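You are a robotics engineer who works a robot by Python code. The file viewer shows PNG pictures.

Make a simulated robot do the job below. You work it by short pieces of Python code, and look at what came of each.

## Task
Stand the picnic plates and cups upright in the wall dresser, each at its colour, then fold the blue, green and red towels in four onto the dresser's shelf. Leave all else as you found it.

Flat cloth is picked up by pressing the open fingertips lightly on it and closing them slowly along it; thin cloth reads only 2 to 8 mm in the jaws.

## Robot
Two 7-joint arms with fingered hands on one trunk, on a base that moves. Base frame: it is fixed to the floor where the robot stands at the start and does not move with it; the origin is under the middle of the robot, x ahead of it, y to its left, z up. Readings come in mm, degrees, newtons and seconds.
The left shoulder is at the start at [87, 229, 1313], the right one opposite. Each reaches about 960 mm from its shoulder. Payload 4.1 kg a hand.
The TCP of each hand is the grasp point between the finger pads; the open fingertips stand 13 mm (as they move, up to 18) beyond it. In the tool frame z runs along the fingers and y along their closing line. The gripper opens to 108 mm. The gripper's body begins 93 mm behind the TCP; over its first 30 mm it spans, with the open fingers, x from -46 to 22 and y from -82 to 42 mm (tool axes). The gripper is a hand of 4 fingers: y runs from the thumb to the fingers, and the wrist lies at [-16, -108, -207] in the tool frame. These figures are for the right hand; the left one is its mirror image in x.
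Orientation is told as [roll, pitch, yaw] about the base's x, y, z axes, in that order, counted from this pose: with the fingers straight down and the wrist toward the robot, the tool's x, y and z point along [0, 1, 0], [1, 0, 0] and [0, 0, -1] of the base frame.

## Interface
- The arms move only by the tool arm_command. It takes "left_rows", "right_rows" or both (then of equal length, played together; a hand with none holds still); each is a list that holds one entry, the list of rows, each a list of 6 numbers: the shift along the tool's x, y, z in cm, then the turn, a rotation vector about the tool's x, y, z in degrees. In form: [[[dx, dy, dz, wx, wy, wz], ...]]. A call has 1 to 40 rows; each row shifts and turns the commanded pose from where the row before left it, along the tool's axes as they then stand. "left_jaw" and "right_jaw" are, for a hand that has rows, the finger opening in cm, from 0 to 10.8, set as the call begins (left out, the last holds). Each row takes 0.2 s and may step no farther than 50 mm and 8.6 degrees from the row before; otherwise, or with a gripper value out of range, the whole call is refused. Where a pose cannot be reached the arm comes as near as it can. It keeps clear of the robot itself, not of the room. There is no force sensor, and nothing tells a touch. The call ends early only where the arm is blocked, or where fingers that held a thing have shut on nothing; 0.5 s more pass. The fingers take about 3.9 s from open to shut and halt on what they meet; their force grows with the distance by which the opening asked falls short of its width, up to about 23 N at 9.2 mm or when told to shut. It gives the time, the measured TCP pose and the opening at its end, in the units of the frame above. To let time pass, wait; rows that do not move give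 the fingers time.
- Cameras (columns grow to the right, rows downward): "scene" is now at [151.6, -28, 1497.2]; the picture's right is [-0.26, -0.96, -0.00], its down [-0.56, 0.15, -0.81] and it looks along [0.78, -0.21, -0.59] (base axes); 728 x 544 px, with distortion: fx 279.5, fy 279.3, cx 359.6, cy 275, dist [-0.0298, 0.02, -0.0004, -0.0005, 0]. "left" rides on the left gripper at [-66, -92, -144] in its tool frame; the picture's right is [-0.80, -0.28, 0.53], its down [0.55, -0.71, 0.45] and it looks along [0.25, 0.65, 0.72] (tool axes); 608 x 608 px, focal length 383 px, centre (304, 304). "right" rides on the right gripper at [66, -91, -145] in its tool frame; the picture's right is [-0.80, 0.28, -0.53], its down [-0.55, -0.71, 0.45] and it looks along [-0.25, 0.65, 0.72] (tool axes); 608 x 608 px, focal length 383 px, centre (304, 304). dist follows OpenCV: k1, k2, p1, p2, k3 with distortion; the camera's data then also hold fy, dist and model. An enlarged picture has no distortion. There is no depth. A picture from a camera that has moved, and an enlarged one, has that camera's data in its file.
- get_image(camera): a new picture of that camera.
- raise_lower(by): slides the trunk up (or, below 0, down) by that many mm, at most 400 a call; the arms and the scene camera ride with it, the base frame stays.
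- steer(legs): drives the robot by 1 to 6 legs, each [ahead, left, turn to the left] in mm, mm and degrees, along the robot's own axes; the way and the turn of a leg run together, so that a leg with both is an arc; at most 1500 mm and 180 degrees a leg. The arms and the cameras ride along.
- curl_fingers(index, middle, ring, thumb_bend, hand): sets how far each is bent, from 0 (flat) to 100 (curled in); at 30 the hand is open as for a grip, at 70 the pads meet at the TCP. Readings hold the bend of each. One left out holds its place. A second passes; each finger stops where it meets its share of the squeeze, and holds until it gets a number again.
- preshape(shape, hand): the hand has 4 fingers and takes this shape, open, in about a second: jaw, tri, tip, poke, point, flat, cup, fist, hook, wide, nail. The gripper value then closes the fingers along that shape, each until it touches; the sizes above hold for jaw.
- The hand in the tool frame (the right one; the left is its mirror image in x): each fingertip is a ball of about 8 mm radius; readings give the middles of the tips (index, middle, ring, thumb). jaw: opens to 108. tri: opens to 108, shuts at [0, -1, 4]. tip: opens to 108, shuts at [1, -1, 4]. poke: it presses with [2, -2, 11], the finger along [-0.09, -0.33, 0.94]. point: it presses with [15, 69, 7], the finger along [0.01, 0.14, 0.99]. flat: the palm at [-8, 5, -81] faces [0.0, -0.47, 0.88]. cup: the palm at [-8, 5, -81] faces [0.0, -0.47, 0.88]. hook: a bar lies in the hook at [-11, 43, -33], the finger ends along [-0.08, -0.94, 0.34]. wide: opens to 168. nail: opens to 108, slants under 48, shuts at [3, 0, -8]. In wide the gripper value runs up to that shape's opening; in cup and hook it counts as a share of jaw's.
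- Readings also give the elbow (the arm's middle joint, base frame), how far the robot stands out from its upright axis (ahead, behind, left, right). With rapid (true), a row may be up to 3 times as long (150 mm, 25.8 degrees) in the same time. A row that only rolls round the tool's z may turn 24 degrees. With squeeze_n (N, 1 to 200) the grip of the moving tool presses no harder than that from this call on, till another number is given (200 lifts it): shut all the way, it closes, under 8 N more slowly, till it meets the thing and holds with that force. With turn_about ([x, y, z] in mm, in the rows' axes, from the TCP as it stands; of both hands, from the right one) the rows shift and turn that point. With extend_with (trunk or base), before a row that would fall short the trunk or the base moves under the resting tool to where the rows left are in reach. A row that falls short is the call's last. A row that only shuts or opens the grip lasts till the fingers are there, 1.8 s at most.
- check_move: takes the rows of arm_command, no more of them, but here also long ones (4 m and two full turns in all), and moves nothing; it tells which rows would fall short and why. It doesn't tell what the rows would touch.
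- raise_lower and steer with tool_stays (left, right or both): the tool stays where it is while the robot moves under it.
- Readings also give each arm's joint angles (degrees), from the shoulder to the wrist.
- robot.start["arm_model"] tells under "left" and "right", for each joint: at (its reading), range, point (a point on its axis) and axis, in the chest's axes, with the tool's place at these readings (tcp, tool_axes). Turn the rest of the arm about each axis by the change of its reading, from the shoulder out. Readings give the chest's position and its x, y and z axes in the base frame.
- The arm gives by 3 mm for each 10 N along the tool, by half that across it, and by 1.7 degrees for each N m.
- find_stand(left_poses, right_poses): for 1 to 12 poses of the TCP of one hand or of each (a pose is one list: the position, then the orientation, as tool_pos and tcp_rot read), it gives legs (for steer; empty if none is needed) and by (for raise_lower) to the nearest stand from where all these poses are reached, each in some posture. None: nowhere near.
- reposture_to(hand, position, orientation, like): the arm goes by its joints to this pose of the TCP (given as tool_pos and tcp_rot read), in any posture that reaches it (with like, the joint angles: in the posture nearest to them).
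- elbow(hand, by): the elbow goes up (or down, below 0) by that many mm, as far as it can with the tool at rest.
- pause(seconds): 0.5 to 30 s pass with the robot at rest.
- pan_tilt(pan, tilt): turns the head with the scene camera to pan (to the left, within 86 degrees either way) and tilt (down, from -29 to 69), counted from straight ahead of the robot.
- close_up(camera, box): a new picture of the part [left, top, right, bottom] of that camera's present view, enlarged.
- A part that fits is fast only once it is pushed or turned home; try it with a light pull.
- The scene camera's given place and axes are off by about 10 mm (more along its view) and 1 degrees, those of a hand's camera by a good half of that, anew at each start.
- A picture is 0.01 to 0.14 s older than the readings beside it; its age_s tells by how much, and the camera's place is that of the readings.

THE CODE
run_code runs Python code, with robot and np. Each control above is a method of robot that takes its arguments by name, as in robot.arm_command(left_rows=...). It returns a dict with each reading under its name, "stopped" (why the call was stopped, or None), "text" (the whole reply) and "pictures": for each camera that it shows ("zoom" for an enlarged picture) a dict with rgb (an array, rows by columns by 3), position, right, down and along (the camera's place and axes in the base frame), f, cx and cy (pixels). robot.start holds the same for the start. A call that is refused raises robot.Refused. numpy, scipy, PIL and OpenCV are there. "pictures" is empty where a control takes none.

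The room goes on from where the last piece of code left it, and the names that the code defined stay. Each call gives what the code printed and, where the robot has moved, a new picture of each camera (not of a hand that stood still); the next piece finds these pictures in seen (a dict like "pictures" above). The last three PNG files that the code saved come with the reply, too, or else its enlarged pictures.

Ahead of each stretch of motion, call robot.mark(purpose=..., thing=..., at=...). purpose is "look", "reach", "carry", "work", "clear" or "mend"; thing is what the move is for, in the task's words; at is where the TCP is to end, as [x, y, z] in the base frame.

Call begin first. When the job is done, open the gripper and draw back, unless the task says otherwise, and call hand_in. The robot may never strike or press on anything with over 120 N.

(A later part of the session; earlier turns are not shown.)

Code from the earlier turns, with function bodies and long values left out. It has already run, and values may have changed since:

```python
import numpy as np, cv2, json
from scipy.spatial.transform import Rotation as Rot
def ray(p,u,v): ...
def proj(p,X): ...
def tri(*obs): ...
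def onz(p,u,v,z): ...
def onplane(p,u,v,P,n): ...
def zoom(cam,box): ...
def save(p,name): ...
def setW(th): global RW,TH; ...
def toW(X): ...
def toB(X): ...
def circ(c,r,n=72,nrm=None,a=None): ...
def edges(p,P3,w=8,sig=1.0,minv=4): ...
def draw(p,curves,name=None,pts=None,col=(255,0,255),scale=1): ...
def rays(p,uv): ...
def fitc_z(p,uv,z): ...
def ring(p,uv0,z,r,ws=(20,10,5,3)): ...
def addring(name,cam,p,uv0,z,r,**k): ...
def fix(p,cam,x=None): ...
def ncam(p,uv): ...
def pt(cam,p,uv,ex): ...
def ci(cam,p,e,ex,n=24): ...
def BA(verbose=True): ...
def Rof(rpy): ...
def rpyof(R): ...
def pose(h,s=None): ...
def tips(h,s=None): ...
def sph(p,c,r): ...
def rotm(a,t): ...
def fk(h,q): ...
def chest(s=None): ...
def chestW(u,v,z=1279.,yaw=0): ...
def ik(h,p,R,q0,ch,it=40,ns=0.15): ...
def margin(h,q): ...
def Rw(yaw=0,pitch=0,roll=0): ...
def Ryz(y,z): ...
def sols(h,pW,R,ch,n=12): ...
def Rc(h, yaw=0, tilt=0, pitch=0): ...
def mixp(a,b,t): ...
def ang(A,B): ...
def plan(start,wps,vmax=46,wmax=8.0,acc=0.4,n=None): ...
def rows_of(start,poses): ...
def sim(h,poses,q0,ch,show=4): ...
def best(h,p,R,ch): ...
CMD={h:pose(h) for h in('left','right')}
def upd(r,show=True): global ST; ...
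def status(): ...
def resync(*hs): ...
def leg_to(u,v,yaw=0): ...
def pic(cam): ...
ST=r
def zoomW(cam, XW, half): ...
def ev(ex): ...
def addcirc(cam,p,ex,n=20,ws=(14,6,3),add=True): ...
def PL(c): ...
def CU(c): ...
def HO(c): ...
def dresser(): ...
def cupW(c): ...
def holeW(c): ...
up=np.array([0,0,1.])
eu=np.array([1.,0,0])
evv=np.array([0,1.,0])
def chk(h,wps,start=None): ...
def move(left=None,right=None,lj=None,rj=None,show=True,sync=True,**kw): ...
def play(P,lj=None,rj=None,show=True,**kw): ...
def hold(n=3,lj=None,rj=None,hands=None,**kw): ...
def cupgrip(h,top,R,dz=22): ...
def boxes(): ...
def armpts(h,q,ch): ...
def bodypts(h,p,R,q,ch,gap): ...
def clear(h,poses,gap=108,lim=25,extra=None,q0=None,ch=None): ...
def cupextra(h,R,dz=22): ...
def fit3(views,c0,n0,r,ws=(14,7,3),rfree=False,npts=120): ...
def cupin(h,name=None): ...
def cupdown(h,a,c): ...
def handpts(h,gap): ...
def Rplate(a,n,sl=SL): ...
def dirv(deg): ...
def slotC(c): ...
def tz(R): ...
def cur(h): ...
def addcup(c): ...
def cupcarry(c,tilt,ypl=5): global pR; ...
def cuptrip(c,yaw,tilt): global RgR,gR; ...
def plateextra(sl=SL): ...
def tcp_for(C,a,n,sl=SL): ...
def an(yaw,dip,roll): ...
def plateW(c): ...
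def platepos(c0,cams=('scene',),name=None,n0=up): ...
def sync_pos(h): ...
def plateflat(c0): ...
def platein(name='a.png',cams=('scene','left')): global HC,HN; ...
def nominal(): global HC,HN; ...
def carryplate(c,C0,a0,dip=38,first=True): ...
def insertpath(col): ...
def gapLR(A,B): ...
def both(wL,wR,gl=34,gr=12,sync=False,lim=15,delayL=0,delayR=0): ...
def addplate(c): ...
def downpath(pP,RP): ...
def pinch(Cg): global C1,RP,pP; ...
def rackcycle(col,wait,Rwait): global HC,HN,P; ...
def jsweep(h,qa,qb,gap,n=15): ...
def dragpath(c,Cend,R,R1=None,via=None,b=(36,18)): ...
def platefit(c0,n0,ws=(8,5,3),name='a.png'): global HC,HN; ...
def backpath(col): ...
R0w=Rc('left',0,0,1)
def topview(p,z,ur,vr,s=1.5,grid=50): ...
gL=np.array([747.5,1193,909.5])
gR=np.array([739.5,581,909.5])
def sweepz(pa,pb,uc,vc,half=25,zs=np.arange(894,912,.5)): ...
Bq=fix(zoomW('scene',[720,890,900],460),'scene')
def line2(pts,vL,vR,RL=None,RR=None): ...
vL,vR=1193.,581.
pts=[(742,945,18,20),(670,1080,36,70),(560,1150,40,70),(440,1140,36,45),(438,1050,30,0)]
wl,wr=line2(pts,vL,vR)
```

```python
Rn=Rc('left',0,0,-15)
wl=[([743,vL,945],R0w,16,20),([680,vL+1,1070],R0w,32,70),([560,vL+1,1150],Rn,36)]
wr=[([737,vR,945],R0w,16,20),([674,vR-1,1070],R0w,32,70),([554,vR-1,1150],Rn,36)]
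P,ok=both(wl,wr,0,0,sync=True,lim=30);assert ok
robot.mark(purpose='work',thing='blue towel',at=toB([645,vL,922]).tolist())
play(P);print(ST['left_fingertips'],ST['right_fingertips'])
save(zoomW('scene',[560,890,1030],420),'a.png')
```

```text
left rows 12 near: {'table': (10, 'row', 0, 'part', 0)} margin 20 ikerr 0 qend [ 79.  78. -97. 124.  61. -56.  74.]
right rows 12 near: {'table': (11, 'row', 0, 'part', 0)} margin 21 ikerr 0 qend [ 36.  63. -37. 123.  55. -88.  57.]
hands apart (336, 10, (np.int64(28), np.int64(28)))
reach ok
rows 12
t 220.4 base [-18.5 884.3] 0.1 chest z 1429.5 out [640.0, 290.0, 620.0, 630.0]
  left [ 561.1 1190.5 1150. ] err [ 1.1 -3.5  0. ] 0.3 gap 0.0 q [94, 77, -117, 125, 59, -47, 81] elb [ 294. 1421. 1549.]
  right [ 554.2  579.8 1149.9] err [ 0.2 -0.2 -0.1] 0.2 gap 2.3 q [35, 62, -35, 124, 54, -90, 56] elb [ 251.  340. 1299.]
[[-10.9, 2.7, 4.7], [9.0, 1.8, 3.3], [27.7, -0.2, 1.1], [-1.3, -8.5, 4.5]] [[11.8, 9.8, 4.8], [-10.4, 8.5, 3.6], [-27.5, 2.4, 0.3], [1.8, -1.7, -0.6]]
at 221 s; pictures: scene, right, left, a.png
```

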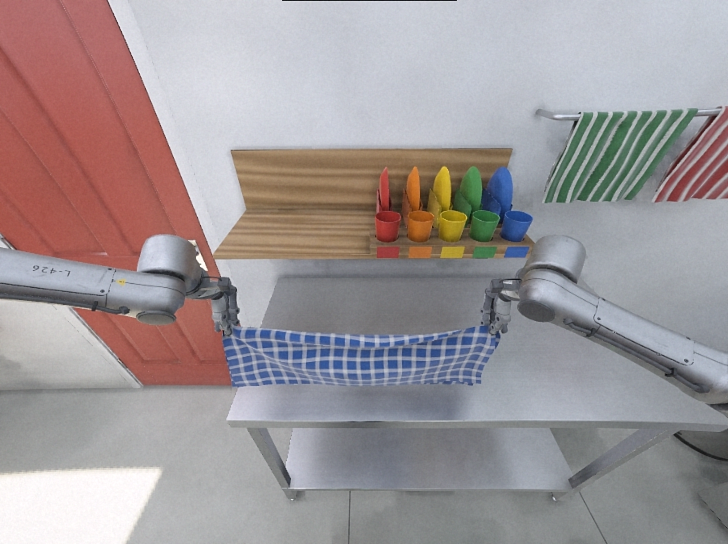

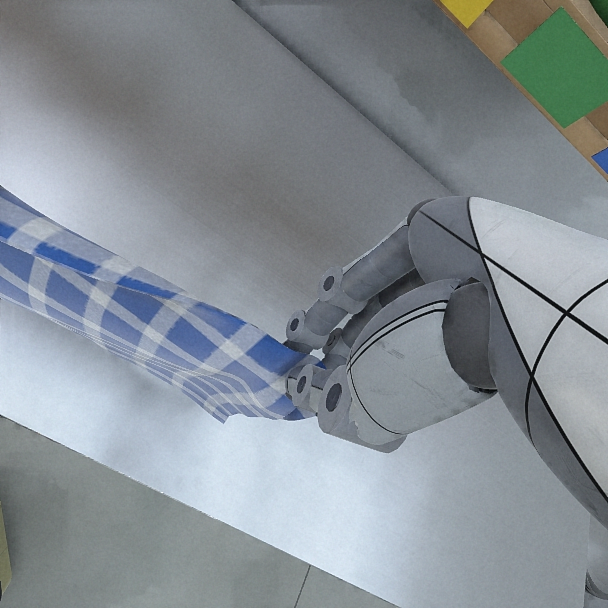

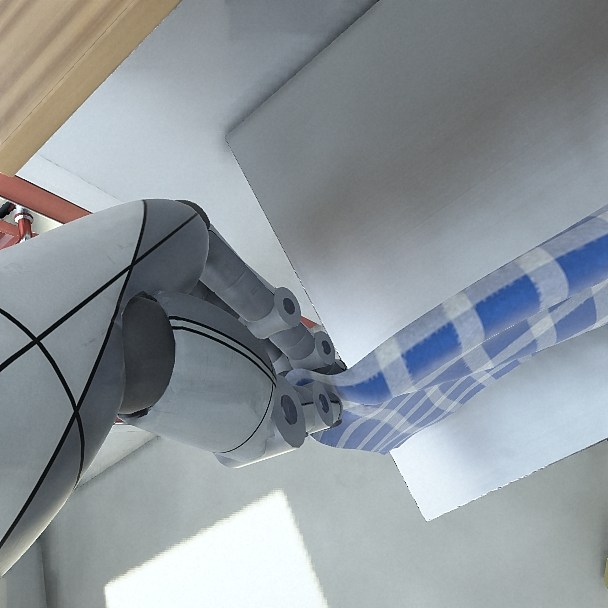

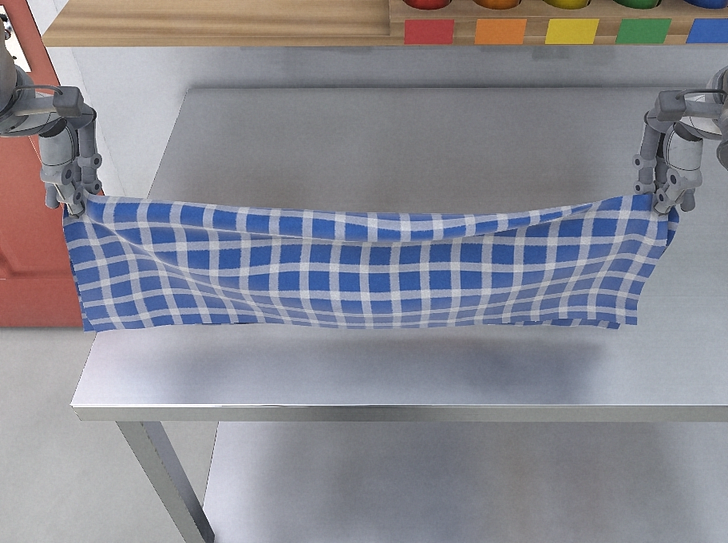

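```python
zr=zoom('right',[0,150,320,470]);zs2=zoomW('scene',[550,700,1120],170);zl=zoom('left',[300,170,608,478])
save(zr,'a.png');save(zs2,'b.png');save(zl,'c.png')
```

```text
at 222 s; pictures: a.png, b.png, c.png
```

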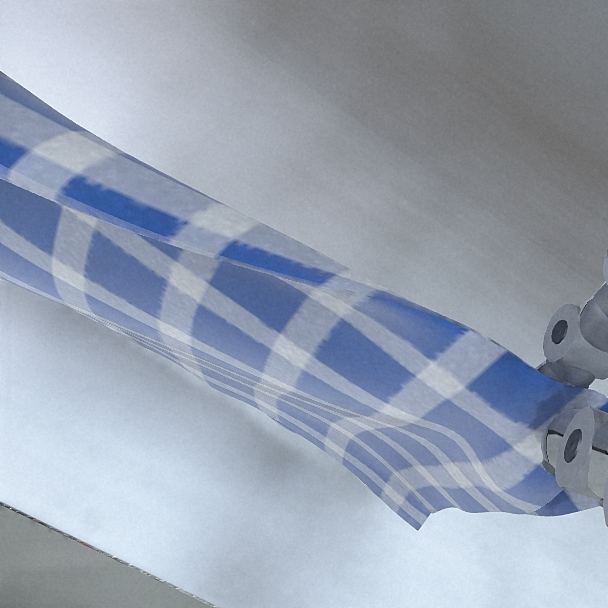

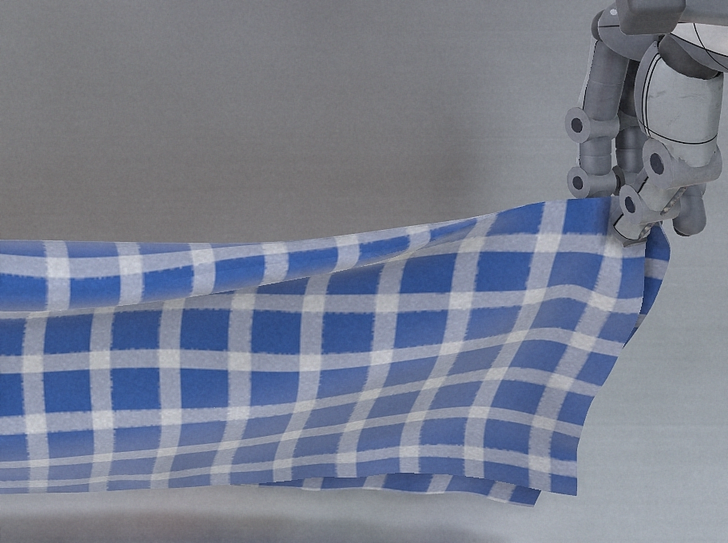

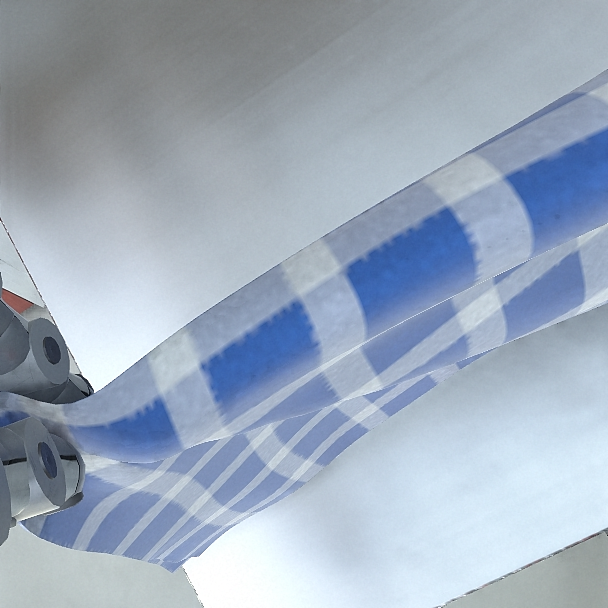

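```python
sync_pos('left');sync_pos('right')
def Rp_(a): return Rc('left',0,0,a)
pts=[(690,1135,38,40,38),(762,1128,45,30,0),(705,1092,42,26,40),(635,1037,36,26,40),(575,972,28,26,30),(535,926,22,20,0)]
wl=[([u+(2 if i>3 else 0),1194,z],Rp_(a),s,b) for i,(u,z,a,s,b) in enumerate(pts)];wr=[([u,580,z],Rp_(a),s,b) for u,z,a,s,b in pts]
P,ok=both(wl,wr,0,0,sync=True,lim=40)
```

```text
left rows 23 near: {'shelf': (12, 'row', 9, 'part', 10), 'table': (14, 'row', 22, 'part', 12)} margin 20 ikerr 0 qend [ 21.  61. -74. 103. -35. -48. 112.]
right rows 23 near: {'shelf': (12, 'row', 9, 'part', 10), 'cuprail': (29, 'row', 9, 'part', 11), 'table': (14, 'row', 22, 'part', 12)} margin 20 ikerr 0 qend [ -4.  39. -34. 104. -24. -37.  66.]
hands apart (335, 0, (np.int64(28), np.int64(28)))
reach ok
at 222 s; pictures: scene
```

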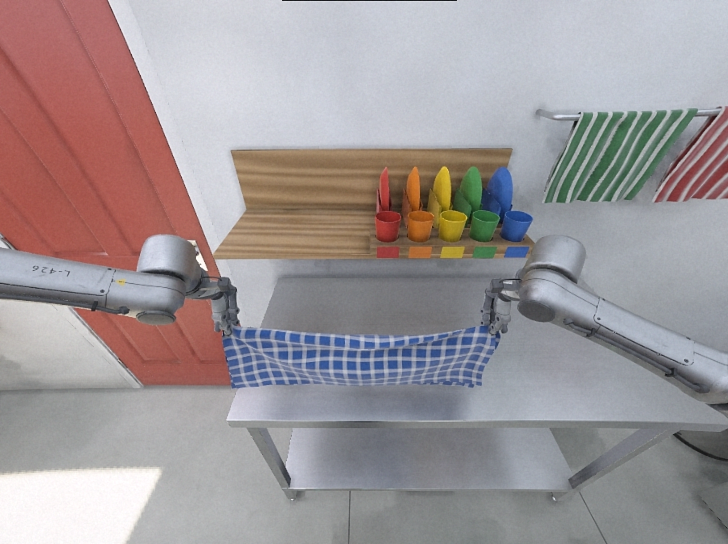

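```python
q=fix(pic('scene'),'scene')
for uv in[(233,387),(300,385),(360,386),(420,385),(482,385)]: print(toW(onplane(q,*uv,toB([557,0,0]),toB(eu))))
pts=[(690,1140,38,40,38),(754,1131,45,30,0),(700,1094,42,26,40),(630,1038,36,26,40),(572,972,28,26,30),(534,926,22,20,0)]
wl=[([u+(2 if i>3 else 0),1194,z],Rp_(a),s,b) for i,(u,z,a,s,b) in enumerate(pts)];wr=[([u,580,z],Rp_(a),s,b) for u,z,a,s,b in pts]
def chain(h,*segs):
    P=[];st=CMD[h]
    for w in segs:
        n=None
        if isinstance(w,tuple): w,n=w
        P+=plan(st,w,n=n);st=P[-1]
    return P
def chain2(segsL,segsR):
    P={'left':[],'right':[]};st=dict(CMD)
    for a,b in zip(segsL,segsR):
        n=max(len(plan(st['left'],a)),len(plan(st['right'],b)))
        for h,w in(('left',a),('right',b)): P[h]+=plan(st[h],w,n=n);st[h]=P[h][-1]
    return P
def vet(P,gl=0,gr=0,lim=30):
    gapLR(clear('left',P['left'],gl,lim),clear('right',P['right'],gr,lim))
    k=int(np.ceil(len(P['left'])/40));sub={h:P[h][::-1][::k][::-1] for h in P}
    r=robot.check_move(left_rows=[rows_of(CMD['left'],sub['left'])],right_rows=[rows_of(CMD['right'],sub['right'])])
    ok='every row' in r['text'] and 'short' not in r['text'];print('reach ok' if ok else r['text']);return ok
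P=chain2([wl[:2],wl[2:]],[wr[:2],wr[2:]]);assert vet(P)
robot.mark(purpose='work',thing='blue towel',at=toB(wl[-1][0]).tolist())
play(P)
def look_table(name='a.png',ur=(440,860),vr=(520,1270),z=902):
    global Bq
    Bq=fix(zoomW('scene',[np.mean(ur),np.mean(vr),z],max(vr[1]-vr[0],ur[1]-ur[0])*.62),'scene');save(topview(Bq,z,ur,vr,1100/(vr[1]-vr[0]) if vr[1]-vr[0]>500 else 2),name)
look_table()
```

```text
[ 557.  1253.6  901.8]
[ 557.  1057.6  914.8]
[557.  887.2 910.5]
[557.  717.3 915.6]
[557.  541.2 914.3]
left rows 25 near: {'shelf': (13, 'row', 10, 'part', 10), 'table': (14, 'row', 24, 'part', 12)} margin 20 ikerr 0 qend [ 19.  60. -72. 103. -35. -48. 111.]
right rows 25 near: {'shelf': (13, 'row', 10, 'part', 10), 'cuprail': (28, 'row', 10, 'part', 10), 'table': (14, 'row', 24, 'part', 12)} margin 20 ikerr 0 qend [ -4.  39. -34. 104. -24. -37.  66.]
hands apart (335, 0, (np.int64(28), np.int64(28)))
reach ok
rows 25
t 228.4 base [-18.5 884.3] 0.1 chest z 1429.2 out [580.0, 290.0, 630.0, 550.0]
  left [ 535.7 1194.9  926.7] err [-0.3  0.9  0.7] 0.2 gap 0.0 q [44, 64, -106, 104, -35, -57, 133] elb [ 259. 1434. 1309.]
  right [533.5 579.6 925.7] err [-0.5 -0.4 -0.3] 0.1 gap 0.0 q [-4, 39, -34, 104, -24, -37, 66] elb [  52.  421. 1119.]
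at 228 s; pictures: scene, right, left, a.png
```

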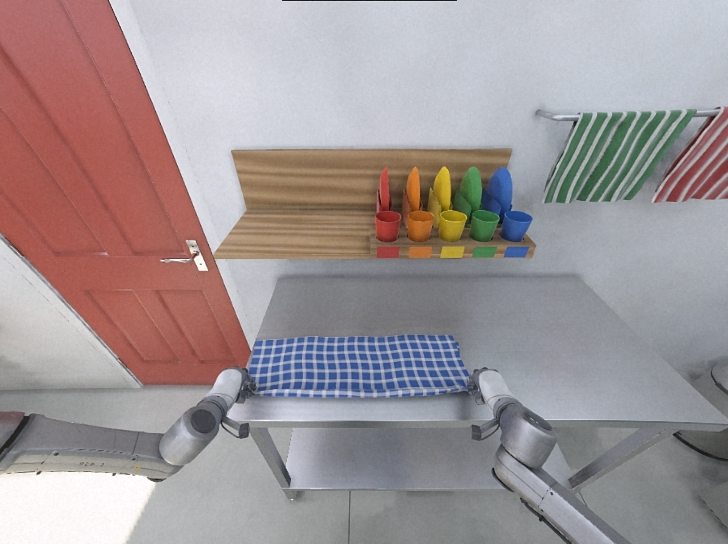

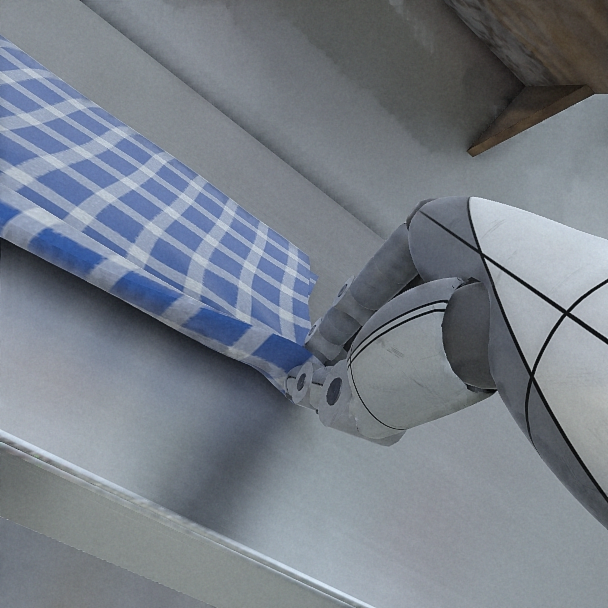

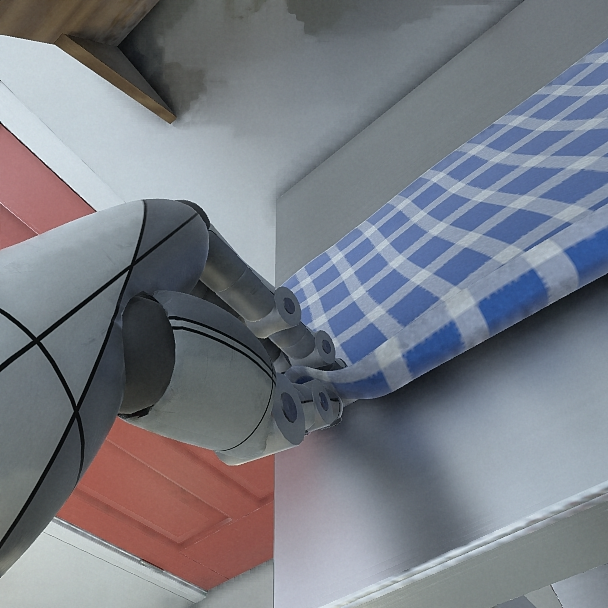

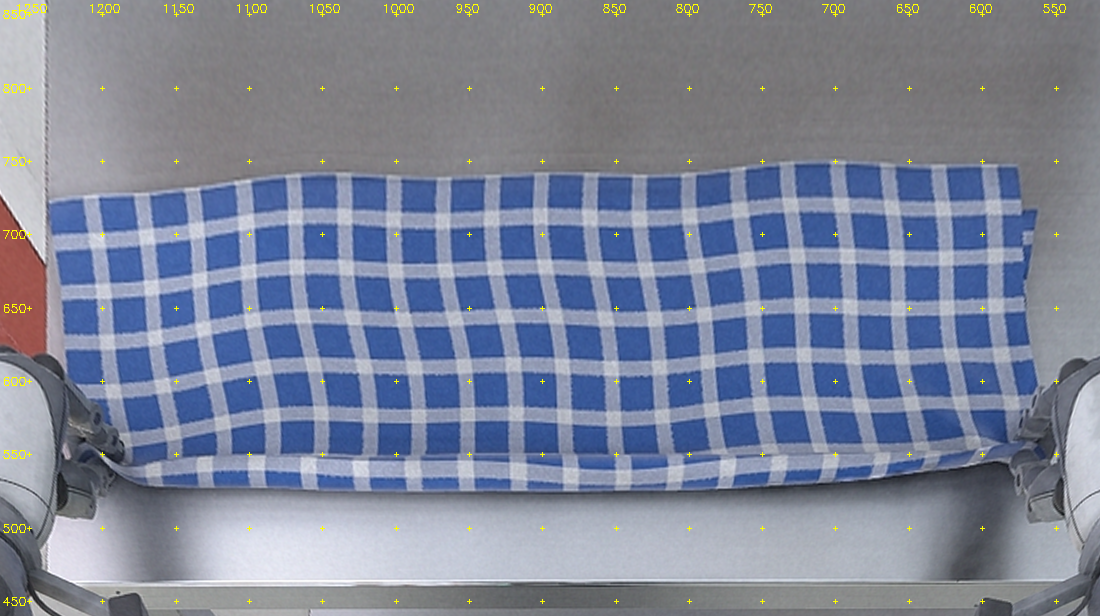

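```python
save(zoom('right',[220,220,380,380]),'a.png');save(zoom('left',[250,210,410,370]),'b.png');save(zoomW('scene',[650,1190,902],130),'c.png')
```

```text
at 228 s; pictures: a.png, b.png, c.png
```

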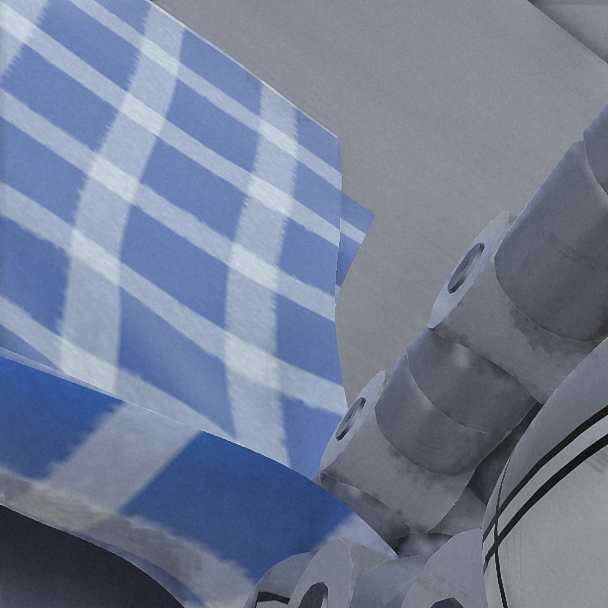

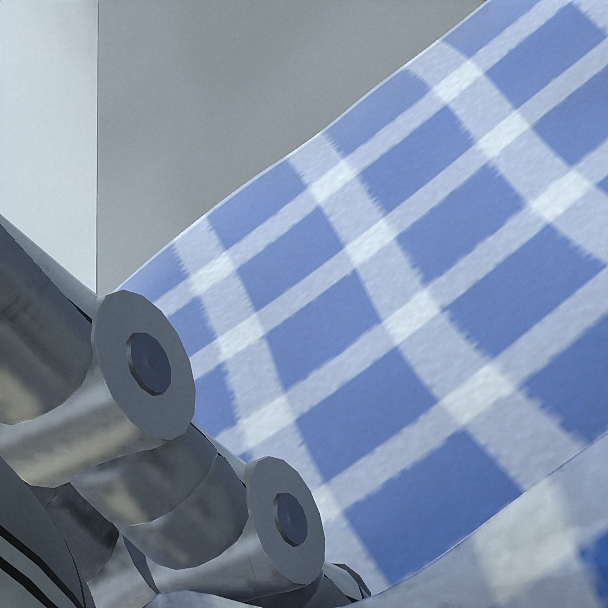

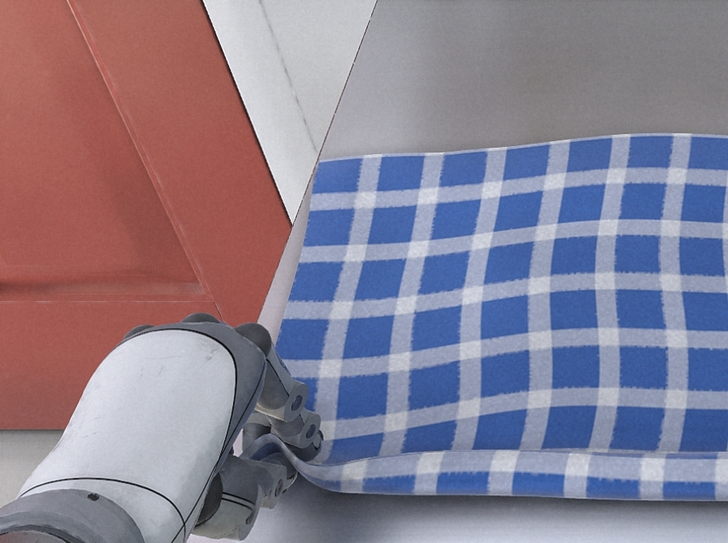

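```python
robot.mark(purpose='clear',thing='blue towel',at=toB([492,1194,928]).tolist())
P=chain2([[([530,1194,926],None,3),([492,1194,927],None,9)]],[[([528,580,925],None,3),([490,580,926],None,9)]]);print(len(P['left']))
play(P,lj=56,rj=56)
look_table()
```

```text
7
rows 7
t 230.9 base [-18.5 884.3] 0.1 chest z 1429.1 out [560.0, 290.0, 640.0, 550.0]
  left [ 492.1 1193.4  927.2] err [ 0.1 -0.6  0.2] 0.3 gap 55.8 q [41, 66, -107, 108, -38, -62, 133] elb [ 242. 1443. 1307.]
  right [489.8 579.1 925.5] err [-0.2 -0.9 -0.5] 0.1 gap 55.8 q [-11, 39, -32, 109, -27, -37, 67] elb [   9.  421. 1122.]
at 231 s; pictures: scene, right, left, a.png
```

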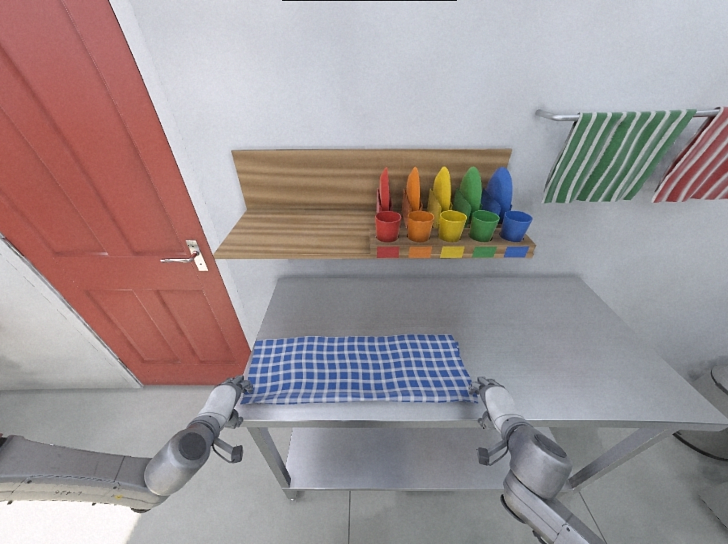

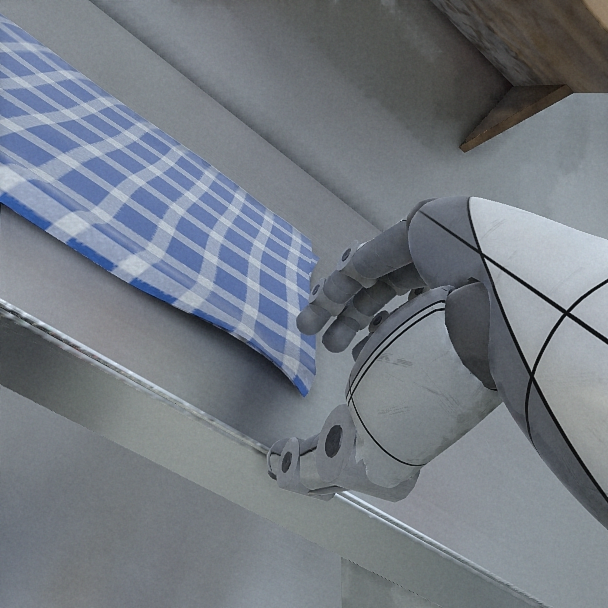

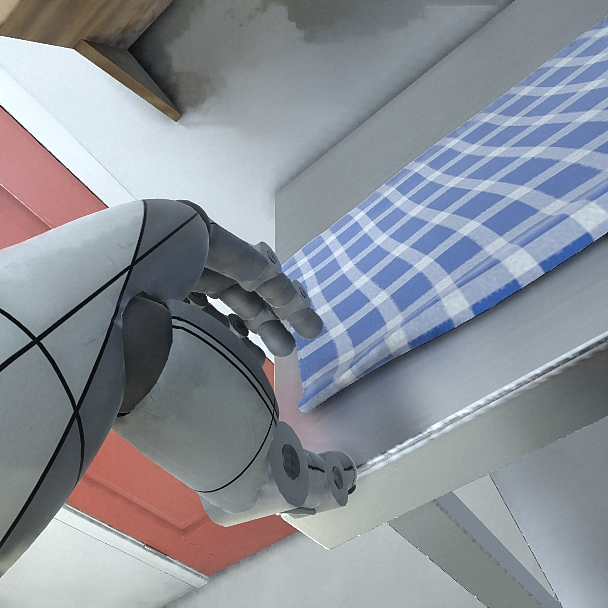

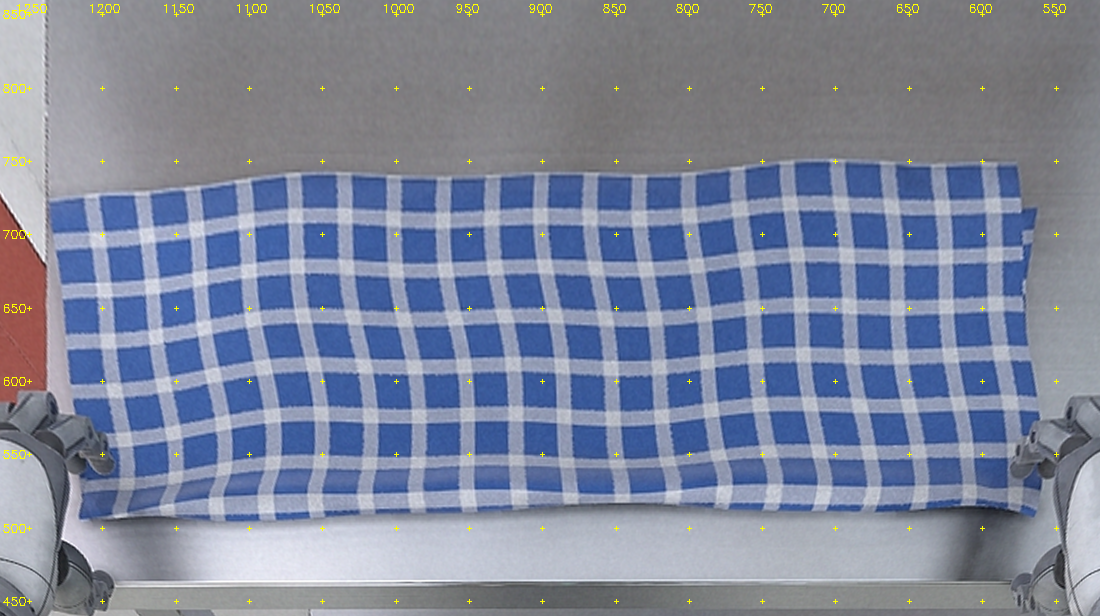

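```python
def RL_(t=0,p=1,y=90): return Rc('left',y,t,p)
def RR_(t=0,p=1,y=90): return Rc('right',y,t,p)
def two(pts,du,dv=0):
    # pts: (u_far, v, z, tiltL, tiltR, lean, speed, blend); lean>0: fingertips trail to the right, wrists lead to the left
    wl=[([u,v+dv,z],RL_(tl,1+ln),s,b) for u,v,z,tl,tr,ln,s,b in pts];wr=[([u-du,v,z],RR_(tr,1-ln),s,b) for u,v,z,tl,tr,ln,s,b in pts];return wl,wr
lift=[(698,895,945,10,0,0,14,15),(698,895,1040,27,0,0,34,60),(700,900,1400,30,8,0,44,90),(760,903,1548,38,18,0,40,60),(965,905,1548,45,25,0,36,0)]
lay=[(965,975,1490,42,23,0,28,50),(965,1080,1410,38,20,0,28,50),(965,1170,1320,32,17,0,28,40),(965,1225,1256,28,15,0,22,0),(965,1270,1256,28,15,0,12,0)]
for u0,v0 in((125,980),(125,940),(100,960),(145,980)):
    ch=chestW(u0,v0,1429);print('stand',u0,v0)
    L={}
    for i,(h,g,R,q0) in enumerate((('left',[698,895,912],RL_(),[60,60,-80,80,60,-30,0]),('right',[535,890,912],RR_(),[30,60,-50,90,60,-50,-20]))):
        q,e,_=ik(h,toB(g),R,q0,ch,40,.03);print(' start',q.round(),round(e))
        Pp=plan((toB(g),R),two(lift,163)[i],n=30);Pp+=plan(Pp[-1],two(lay,163)[i],n=26)
        L[h]=clear(h,Pp,0,20,q0=q,ch=ch)
    gapLR(L['left'],L['right'])
```

```text
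stand 125 980
 start [ 59.  21. -84.  80.  82. -35. -27.] 0
left rows 56 near: {'table': (6, 'row', 0, 'part', 4), 'shelf': (-53, 'row', 5, 'part', 19), 'cuprail': (-6, 'row', 10, 'part', 11), 'cupred': (16, 'row', 12, 'part', 11), 'wall': (-55, 'row', 27, 'part', 19), 'back': (-41, 'row', 48, 'part', 18)} margin 1 ikerr 1306 qend [  66.   41.  -26.   65.   91. -113.  -42.]
 start [ 25.  45. -63. 118.  58. -51. -26.] 0
right rows 56 near: {'table': (9, 'row', 0, 'part', 0)} margin 1 ikerr 249 qend [ 61.  12. -50. 102.  79. -76.   4.]
hands apart (-19, 49, (np.int64(23), np.int64(21)))
stand 125 940
 start [ 58.  26. -84.  83.  83. -35. -30.] 0
left rows 56 near: {'table': (6, 'row', 0, 'part', 4), 'shelf': (-53, 'row', 5, 'part', 19), 'cuprail': (-6, 'row', 10, 'part', 11), 'cupred': (16, 'row', 12, 'part', 11), 'wall': (-55, 'row', 27, 'part', 19), 'back': (-41, 'row', 48, 'part', 18)} margin 1 ikerr 1690 qend [ 110.   22.  146.    3.  163. -114.  -62.]
 start [ 26.  40. -64. 117.  53. -53. -22.] 0
right rows 56 near: {'table': (9, 'row', 0, 'part', 0)} margin 1 ikerr 477 qend [107. -22. -34.   3.  98. -77. -54.]
hands apart (-58, 52, (np.int64(25), np.int64(22)))
stand 100 960
 start [ 60.  22. -82.  75.  88. -37. -36.] 0
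left rows 56 near: {'table': (6, 'row', 0, 'part', 4), 'shelf': (-53, 'row', 5, 'part', 19), 'cuprail': (-6, 'row', 10, 'part', 11), 'cupred': (16, 'row', 12, 'part', 11), 'wall': (-55, 'row', 27, 'part', 19), 'back': (-41, 'row', 48, 'part', 18)} margin 1 ikerr 1513 qend [ -65.  146.  134.   18.  117. -112.  -79.]
 start [ 28.  42. -63. 114.  59. -52. -27.] 0
right rows 56 near: {'table': (9, 'row', 0, 'part', 0)} margin 1 ikerr 942 qend [113. -19. -30.  13.  98. -80. -68.]
hands apart (-22, 31, (np.int64(21), np.int64(22)))
stand 145 980
 start [ 59.  23. -86.  84.  77. -34. -22.] 0
left rows 56 near: {'table': (6, 'row', 0, 'part', 4), 'shelf': (-53, 'row', 5, 'part', 19), 'cuprail': (-6, 'row', 10, 'part', 11), 'cupred': (16, 'row', 12, 'part', 11), 'wall': (-55, 'row', 27, 'part', 19), 'back': (-41, 'row', 48, 'part', 18)} margin 1 ikerr 1562 qend [ 135.  -20.  -54.    3.   59. -114. -132.]
 start [ 22.  46. -63. 121.  55. -51. -25.] 0
right rows 56 near: {'table': (9, 'row', 0, 'part', 0)} margin 1 ikerr 347 qend [119. -22. -28.   3.  99. -78. -68.]
hands apart (-54, 55, (np.int64(26), np.int64(26)))
at 231 s; pictures: none, as the robot has not moved
```

```python
def RL_(t=0,p=1,y=90): return Rot.from_rotvec(toB(evv)*np.radians(-t)).as_matrix()@Rc('left',y,0,p)
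def RR_(t=0,p=1,y=90): return Rot.from_rotvec(toB(evv)*np.radians(-t)).as_matrix()@Rc('right',y,0,p)
print(tz(RL_(30)),tz(RR_(30)))
def trystand(u0,v0,lift,lay,du=163,zc=1429,g0=(698,895)):
    ch=chestW(u0,v0,zc);print('stand',u0,v0);L={}
    for i,(h,g,R,q0) in enumerate((('left',[g0[0],g0[1],912],RL_(),[60,60,-80,80,60,-30,0]),('right',[g0[0]-du,g0[1],912],RR_(),[30,60,-50,90,60,-50,-20]))):
        q,e,_=ik(h,toB(g),R,q0,ch,40,.03);print(' start',q.round(),round(e))
        Pp=plan((toB(g),R),two(lift,du)[i],n=30);Pp+=plan(Pp[-1],two(lay,du)[i],n=26)
        L[h]=clear(h,Pp,0,20,q0=q,ch=ch)
    gapLR(L['left'],L['right'])
for u0,v0 in((125,980),(125,940),(100,960),(145,980)): trystand(u0,v0,lift,lay)
```

```text
[ 0.5 -0.  -0.9] [ 0.5  0.  -0.9]
stand 125 980
 start [ 59.  21. -84.  80.  82. -35. -27.] 0
left rows 56 near: {'table': (6, 'row', 0, 'part', 0)} margin 22 ikerr 0 qend [ 69.  46. -40.  57.  99. -70. -83.]
 start [ 25.  45. -63. 118.  57. -51. -26.] 0
right rows 56 near: {'table': (9, 'row', 0, 'part', 0)} margin 1 ikerr 53 qend [ 89.   2. -63.  59.  80. -56. -22.]
hands apart (6, 29, (np.int64(21), np.int64(16)))
stand 125 940
 start [ 58.  26. -84.  83.  83. -35. -30.] 0
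left rows 56 near: {'table': (6, 'row', 0, 'part', 0)} margin 18 ikerr 0 qend [ 70.  47. -39.  51. 100. -73. -89.]
 start [ 26.  40. -65. 117.  53. -53. -22.] 0
right rows 56 near: {'table': (9, 'row', 0, 'part', 0)} margin 1 ikerr 37 qend [ 94.  -6. -61.  45.  82. -55. -28.]
hands apart (6, 28, (np.int64(21), np.int64(16)))
stand 100 960
 start [ 60.  22. -82.  75.  88. -37. -36.] 0
left rows 56 near: {'table': (6, 'row', 0, 'part', 0)} margin 24 ikerr 0 qend [ 76.  40. -37.  37.  97. -75. -94.]
 start [ 28.  41. -63. 114.  59. -52. -26.] 0
right rows 56 near: {'table': (9, 'row', 0, 'part', 0)} margin 1 ikerr 0 qend [ 94.  -7. -58.  39.  85. -56. -35.]
hands apart (7, 27, (np.int64(21), np.int64(16)))
stand 145 980
 start [ 59.  23. -86.  84.  77. -34. -22.] 0
left rows 56 near: {'table': (6, 'row', 0, 'part', 0)} margin 18 ikerr 0 qend [ 67.  50. -42.  66. 100. -68. -78.]
 start [ 23.  45. -63. 121.  54. -52. -24.] 0
right rows 56 near: {'table': (9, 'row', 0, 'part', 0)} margin 1 ikerr 95 qend [ 88.   4. -64.  66.  77. -56. -17.]
hands apart (6, 29, (np.int64(21), np.int64(16)))
at 231 s; pictures: none, as the robot has not moved
```

```python
sync_pos('left');sync_pos('right')
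sR=[[([500,585,950],None,0,25),([608,612,950],None,0,20),([608,612,924.5],None,10)],[([584,612,924.5],None,6)],[([580,612,965],None)]]
P={'right':chain('right',*sR)};n=len(P['right'])
P['left']=plan(CMD['left'],[([495,1194,975],None,0,40),([555,1010,1010],Rc('left',50,0,5))],n=n)
assert vet(P,56,56)
robot.mark(purpose='work',thing='blue towel',at=toB([584,612,925]).tolist())
k=len(chain('right',*sR[:2]))
play({h:P[h][:k] for h in P});print(toW(tips('right')))
play({h:P[h][k:] for h in P},show=False)
look_table()
```

```text
left rows 15 near: {'table': (11, 'row', 0, 'part', 12)} margin 28 ikerr 0 qend [  68.   57. -109.  109.    6.  -20.   78.]
right rows 15 near: {'table': (2, 'row', 11, 'part', 12)} margin 33 ikerr 0 qend [  4.  37. -36. 106. -17. -46.  62.]
hands apart (286, 14, (np.int64(2), np.int64(20)))
reach ok
rows 12
t 233.8 base [-18.5 884.3] 0.1 chest z 1429.3 out [660.0, 290.0, 580.0, 530.0]
  left [ 546.8 1033.4 1005.9] err [-0.7  0.3  0.3] 0.2 gap 55.8 q [72, 59, -118, 110, -17, -23, 105] elb [ 358. 1379. 1409.]
  right [585.1 612.  927.2] err [1.1 0.  2.7] 0.1 gap 55.8 q [4, 35, -36, 99, -21, -40, 64] elb [ 105.  446. 1107.]
[[619.1 620.9 936. ]
 [620.7 603.3 936. ]
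 [619.3 584.3 939.4]
 [554.2 608.9 911.4]]
at 236 s; pictures: scene, right, left, a.png
```

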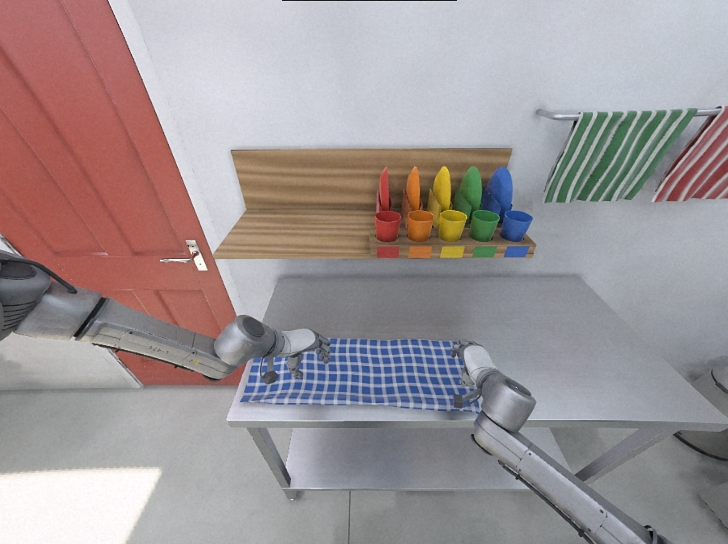

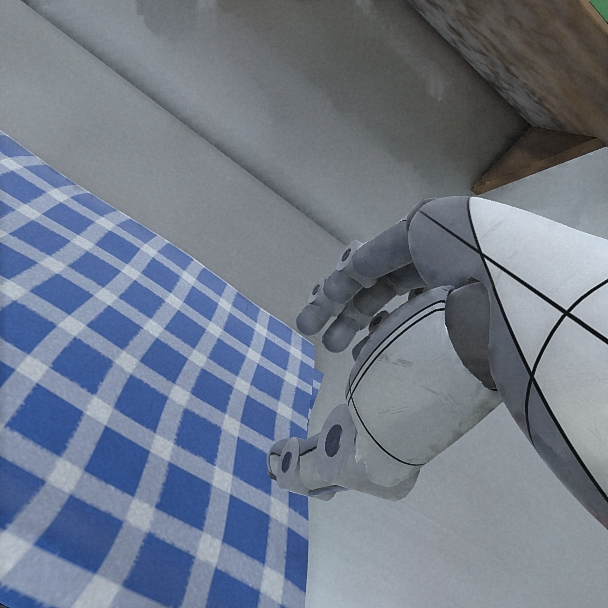

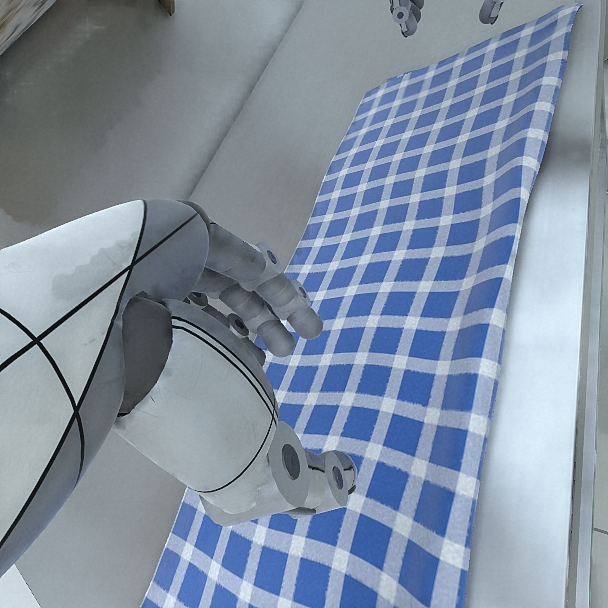

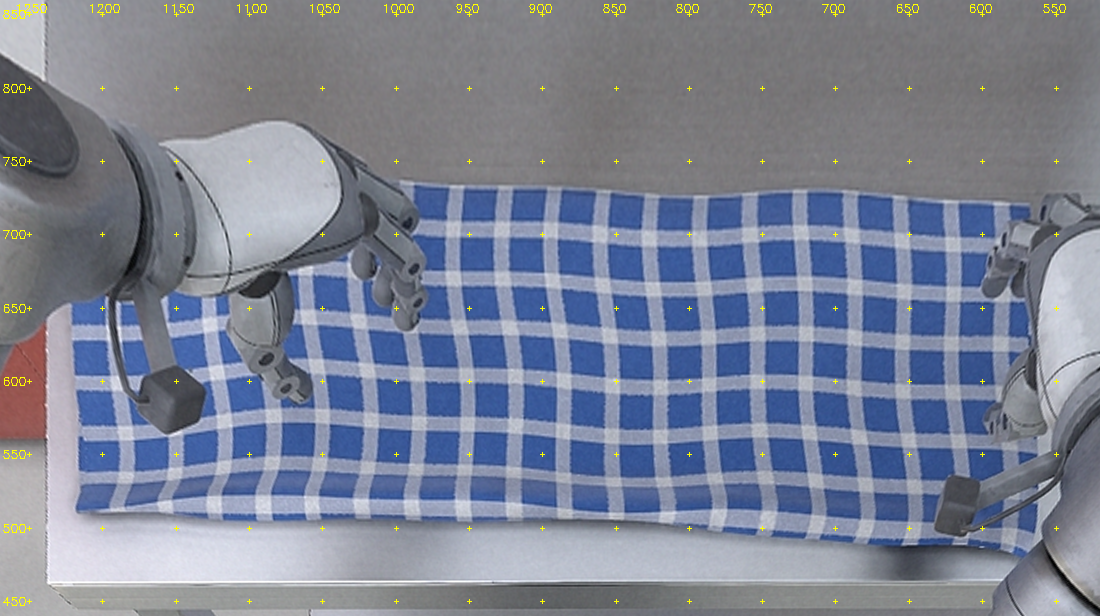

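```python
lift=[(698,895,945,10,0,0,14,15),(703,895,1040,27,0,0,34,60),(705,900,1400,28,3,0,44,90),(760,903,1548,38,22,0,40,60),(965,905,1548,47,35,0,36,0)]
lay=[(965,975,1490,44,33,0,28,50),(965,1080,1410,38,28,0,28,50),(965,1170,1320,32,24,0,28,40),(965,1225,1256,28,20,0,22,0),(965,1270,1256,28,20,0,12,0)]
for u0,v0 in((100,990),(100,1020)): trystand(u0,v0,lift,lay)
robot.mark(purpose='reach',thing='blue towel',at=toB([695,895,912]).tolist())
upd(robot.steer(legs=[leg_to(100,1000)]),False);resync();status()
look_table()
```

```text
stand 100 990
 start [ 60.  18. -82.  72.  88. -38. -35.] 0
left rows 56 near: {'table': (6, 'row', 0, 'part', 0)} margin 28 ikerr 0 qend [ 74.  40. -39.  44.  97. -72. -89.]
 start [ 27.  45. -62. 115.  62. -51. -29.] 0
right rows 56 near: {'table': (9, 'row', 0, 'part', 0)} margin 4 ikerr 0 qend [ 89.   3. -63.  59.  76. -54. -24.]
hands apart (10, 27, (np.int64(21), np.int64(16)))
stand 100 1020
 start [ 61.  13. -81.  68.  87. -38. -34.] 0
left rows 56 near: {'table': (6, 'row', 0, 'part', 0)} margin 31 ikerr 0 qend [ 74.  39. -40.  48.  95. -70. -84.]
 start [ 26.  49. -60. 116.  66. -50. -33.] 0
right rows 56 near: {'table': (9, 'row', 0, 'part', 0)} margin 4 ikerr 0 qend [ 86.   8. -63.  66.  75. -55. -22.]
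hands apart (10, 27, (np.int64(21), np.int64(16)))
t 237.6 base [ 103.1 1004. ] -0.2 chest z 1428.9 out [650.0, 290.0, 560.0, 540.0]
  left [ 672.4 1126.9 1009.7] err [0. 0. 0.] 0.0 gap 55.8 q [76, 56, -119, 106, -14, -16, 102] elb [ 496. 1474. 1420.]
  right [696.9 727.9 965.3] err [0. 0. 0.] 0.0 gap 56.2 q [4, 38, -37, 107, -18, -46, 63] elb [ 223.  544. 1119.]
at 238 s; pictures: scene, right, left, a.png
```

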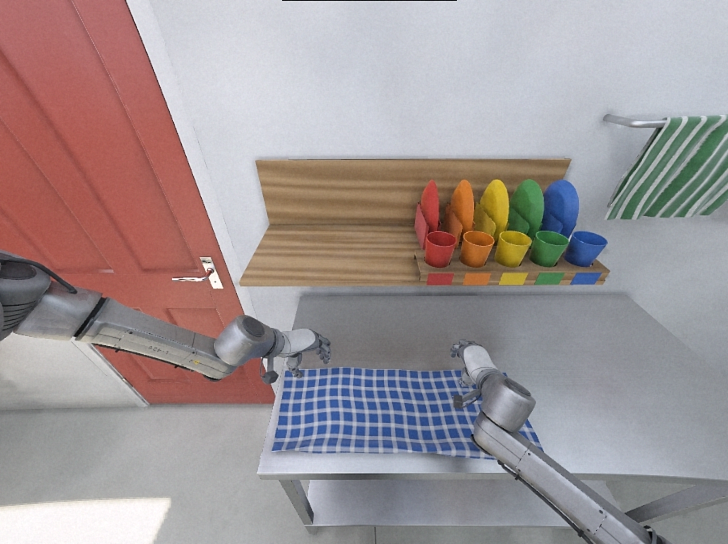

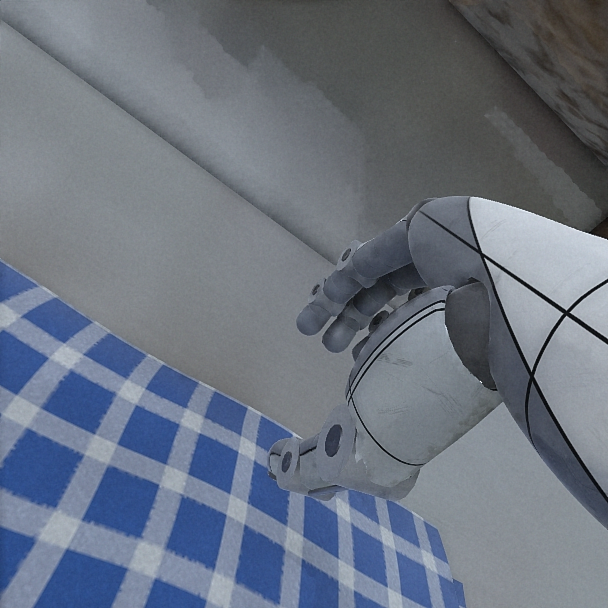

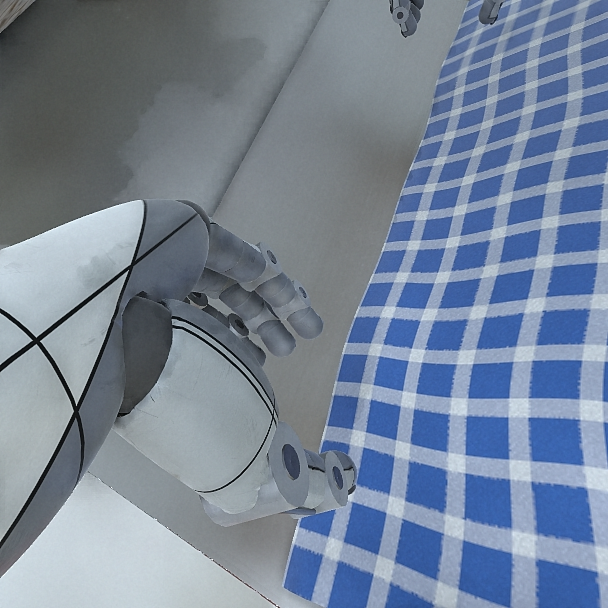

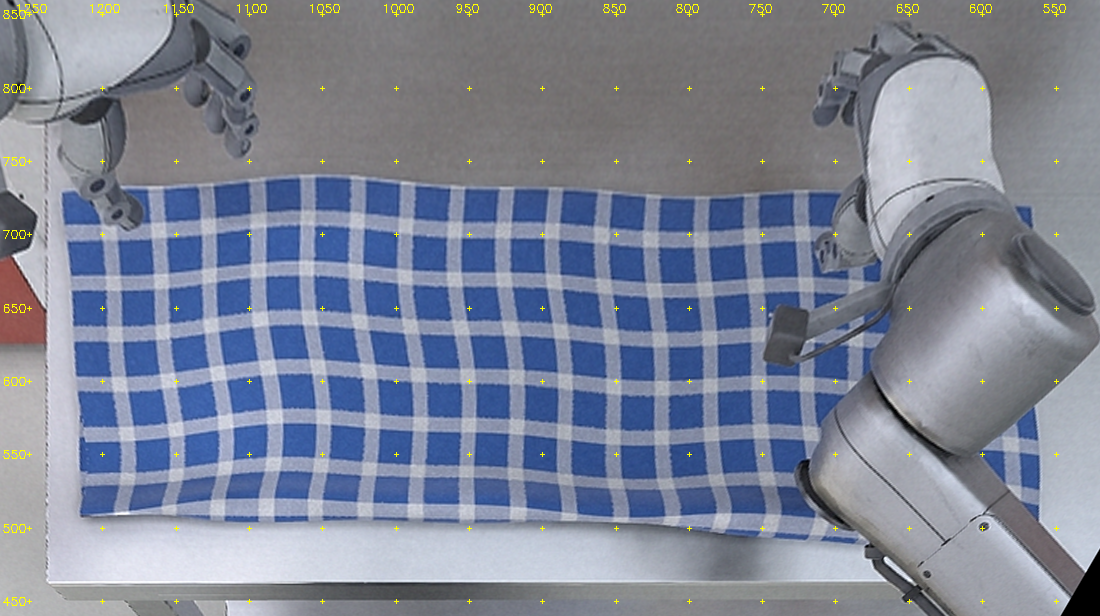

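```python
gL=np.array([690,891.5,912.5]);gR=np.array([527,889.5,912.5])
sL=[([680,905,965],RL_(),0,35),(gL+22*up,RL_(),20,5),(gL,RL_(),9)];sR=[([560,850,975],RR_(),0,35),(gR+22*up,RR_(),20,5),(gR,RR_(),9)]
sR=[([545,830,985],Rc('right',60,0,8),0,60),(gR+30*up,RR_(),30,12),(gR,RR_(),9)]
sL=[([680,960,990],Rc('left',80,0,2),0,60),(gL+30*up,RL_(),30,12),(gL,RL_(),9)]
lift=[(690,891,945,10,0,0,14,15),(698,893,1040,27,0,0,34,60),(703,900,1400,28,3,0,44,90),(760,903,1548,38,22,0,40,60),(963,905,1548,47,36,0,36,0)]
lay=[(963,975,1490,44,34,0,28,50),(963,1080,1410,38,28,0,28,50),(963,1170,1320,32,24,0,28,40),(963,1225,1256,28,20,0,22,0)]
PA=chain2([sL],[sR]);vet(PA,60,60,20)
Pall=chain2([sL,two(lift,163)[0],two(lay,163)[0]],[sR,two(lift,163)[1],two(lay,163)[1]]);print(len(Pall['left']));vet(Pall,0,0,20)
```

```text
left rows 16 near: {'table': (2, 'row', 15, 'part', 12)} margin 23 ikerr 0 qend [  76.   14. -123.   59.   -4.   20.   84.]
right rows 16 near: {'table': (2, 'row', 15, 'part', 12)} margin 19 ikerr 0 qend [  56.   54. -105.  117.   49.  -18.   -1.]
hands apart (73, 8, (np.int64(2), np.int64(9)))
reach ok
58
left rows 58 near: {'table': (2, 'row', 15, 'part', 0)} margin 11 ikerr 0 qend [  88.   45. -107.   38.  -14.   54.   65.]
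right rows 58 near: {'table': (2, 'row', 15, 'part', 0)} margin 1 ikerr 0 qend [ 90.  15. -73.  75.  80. -48. -17.]
hands apart (31, 38, (np.int64(20), np.int64(10)))
reach ok
at 238 s; pictures: scene
```

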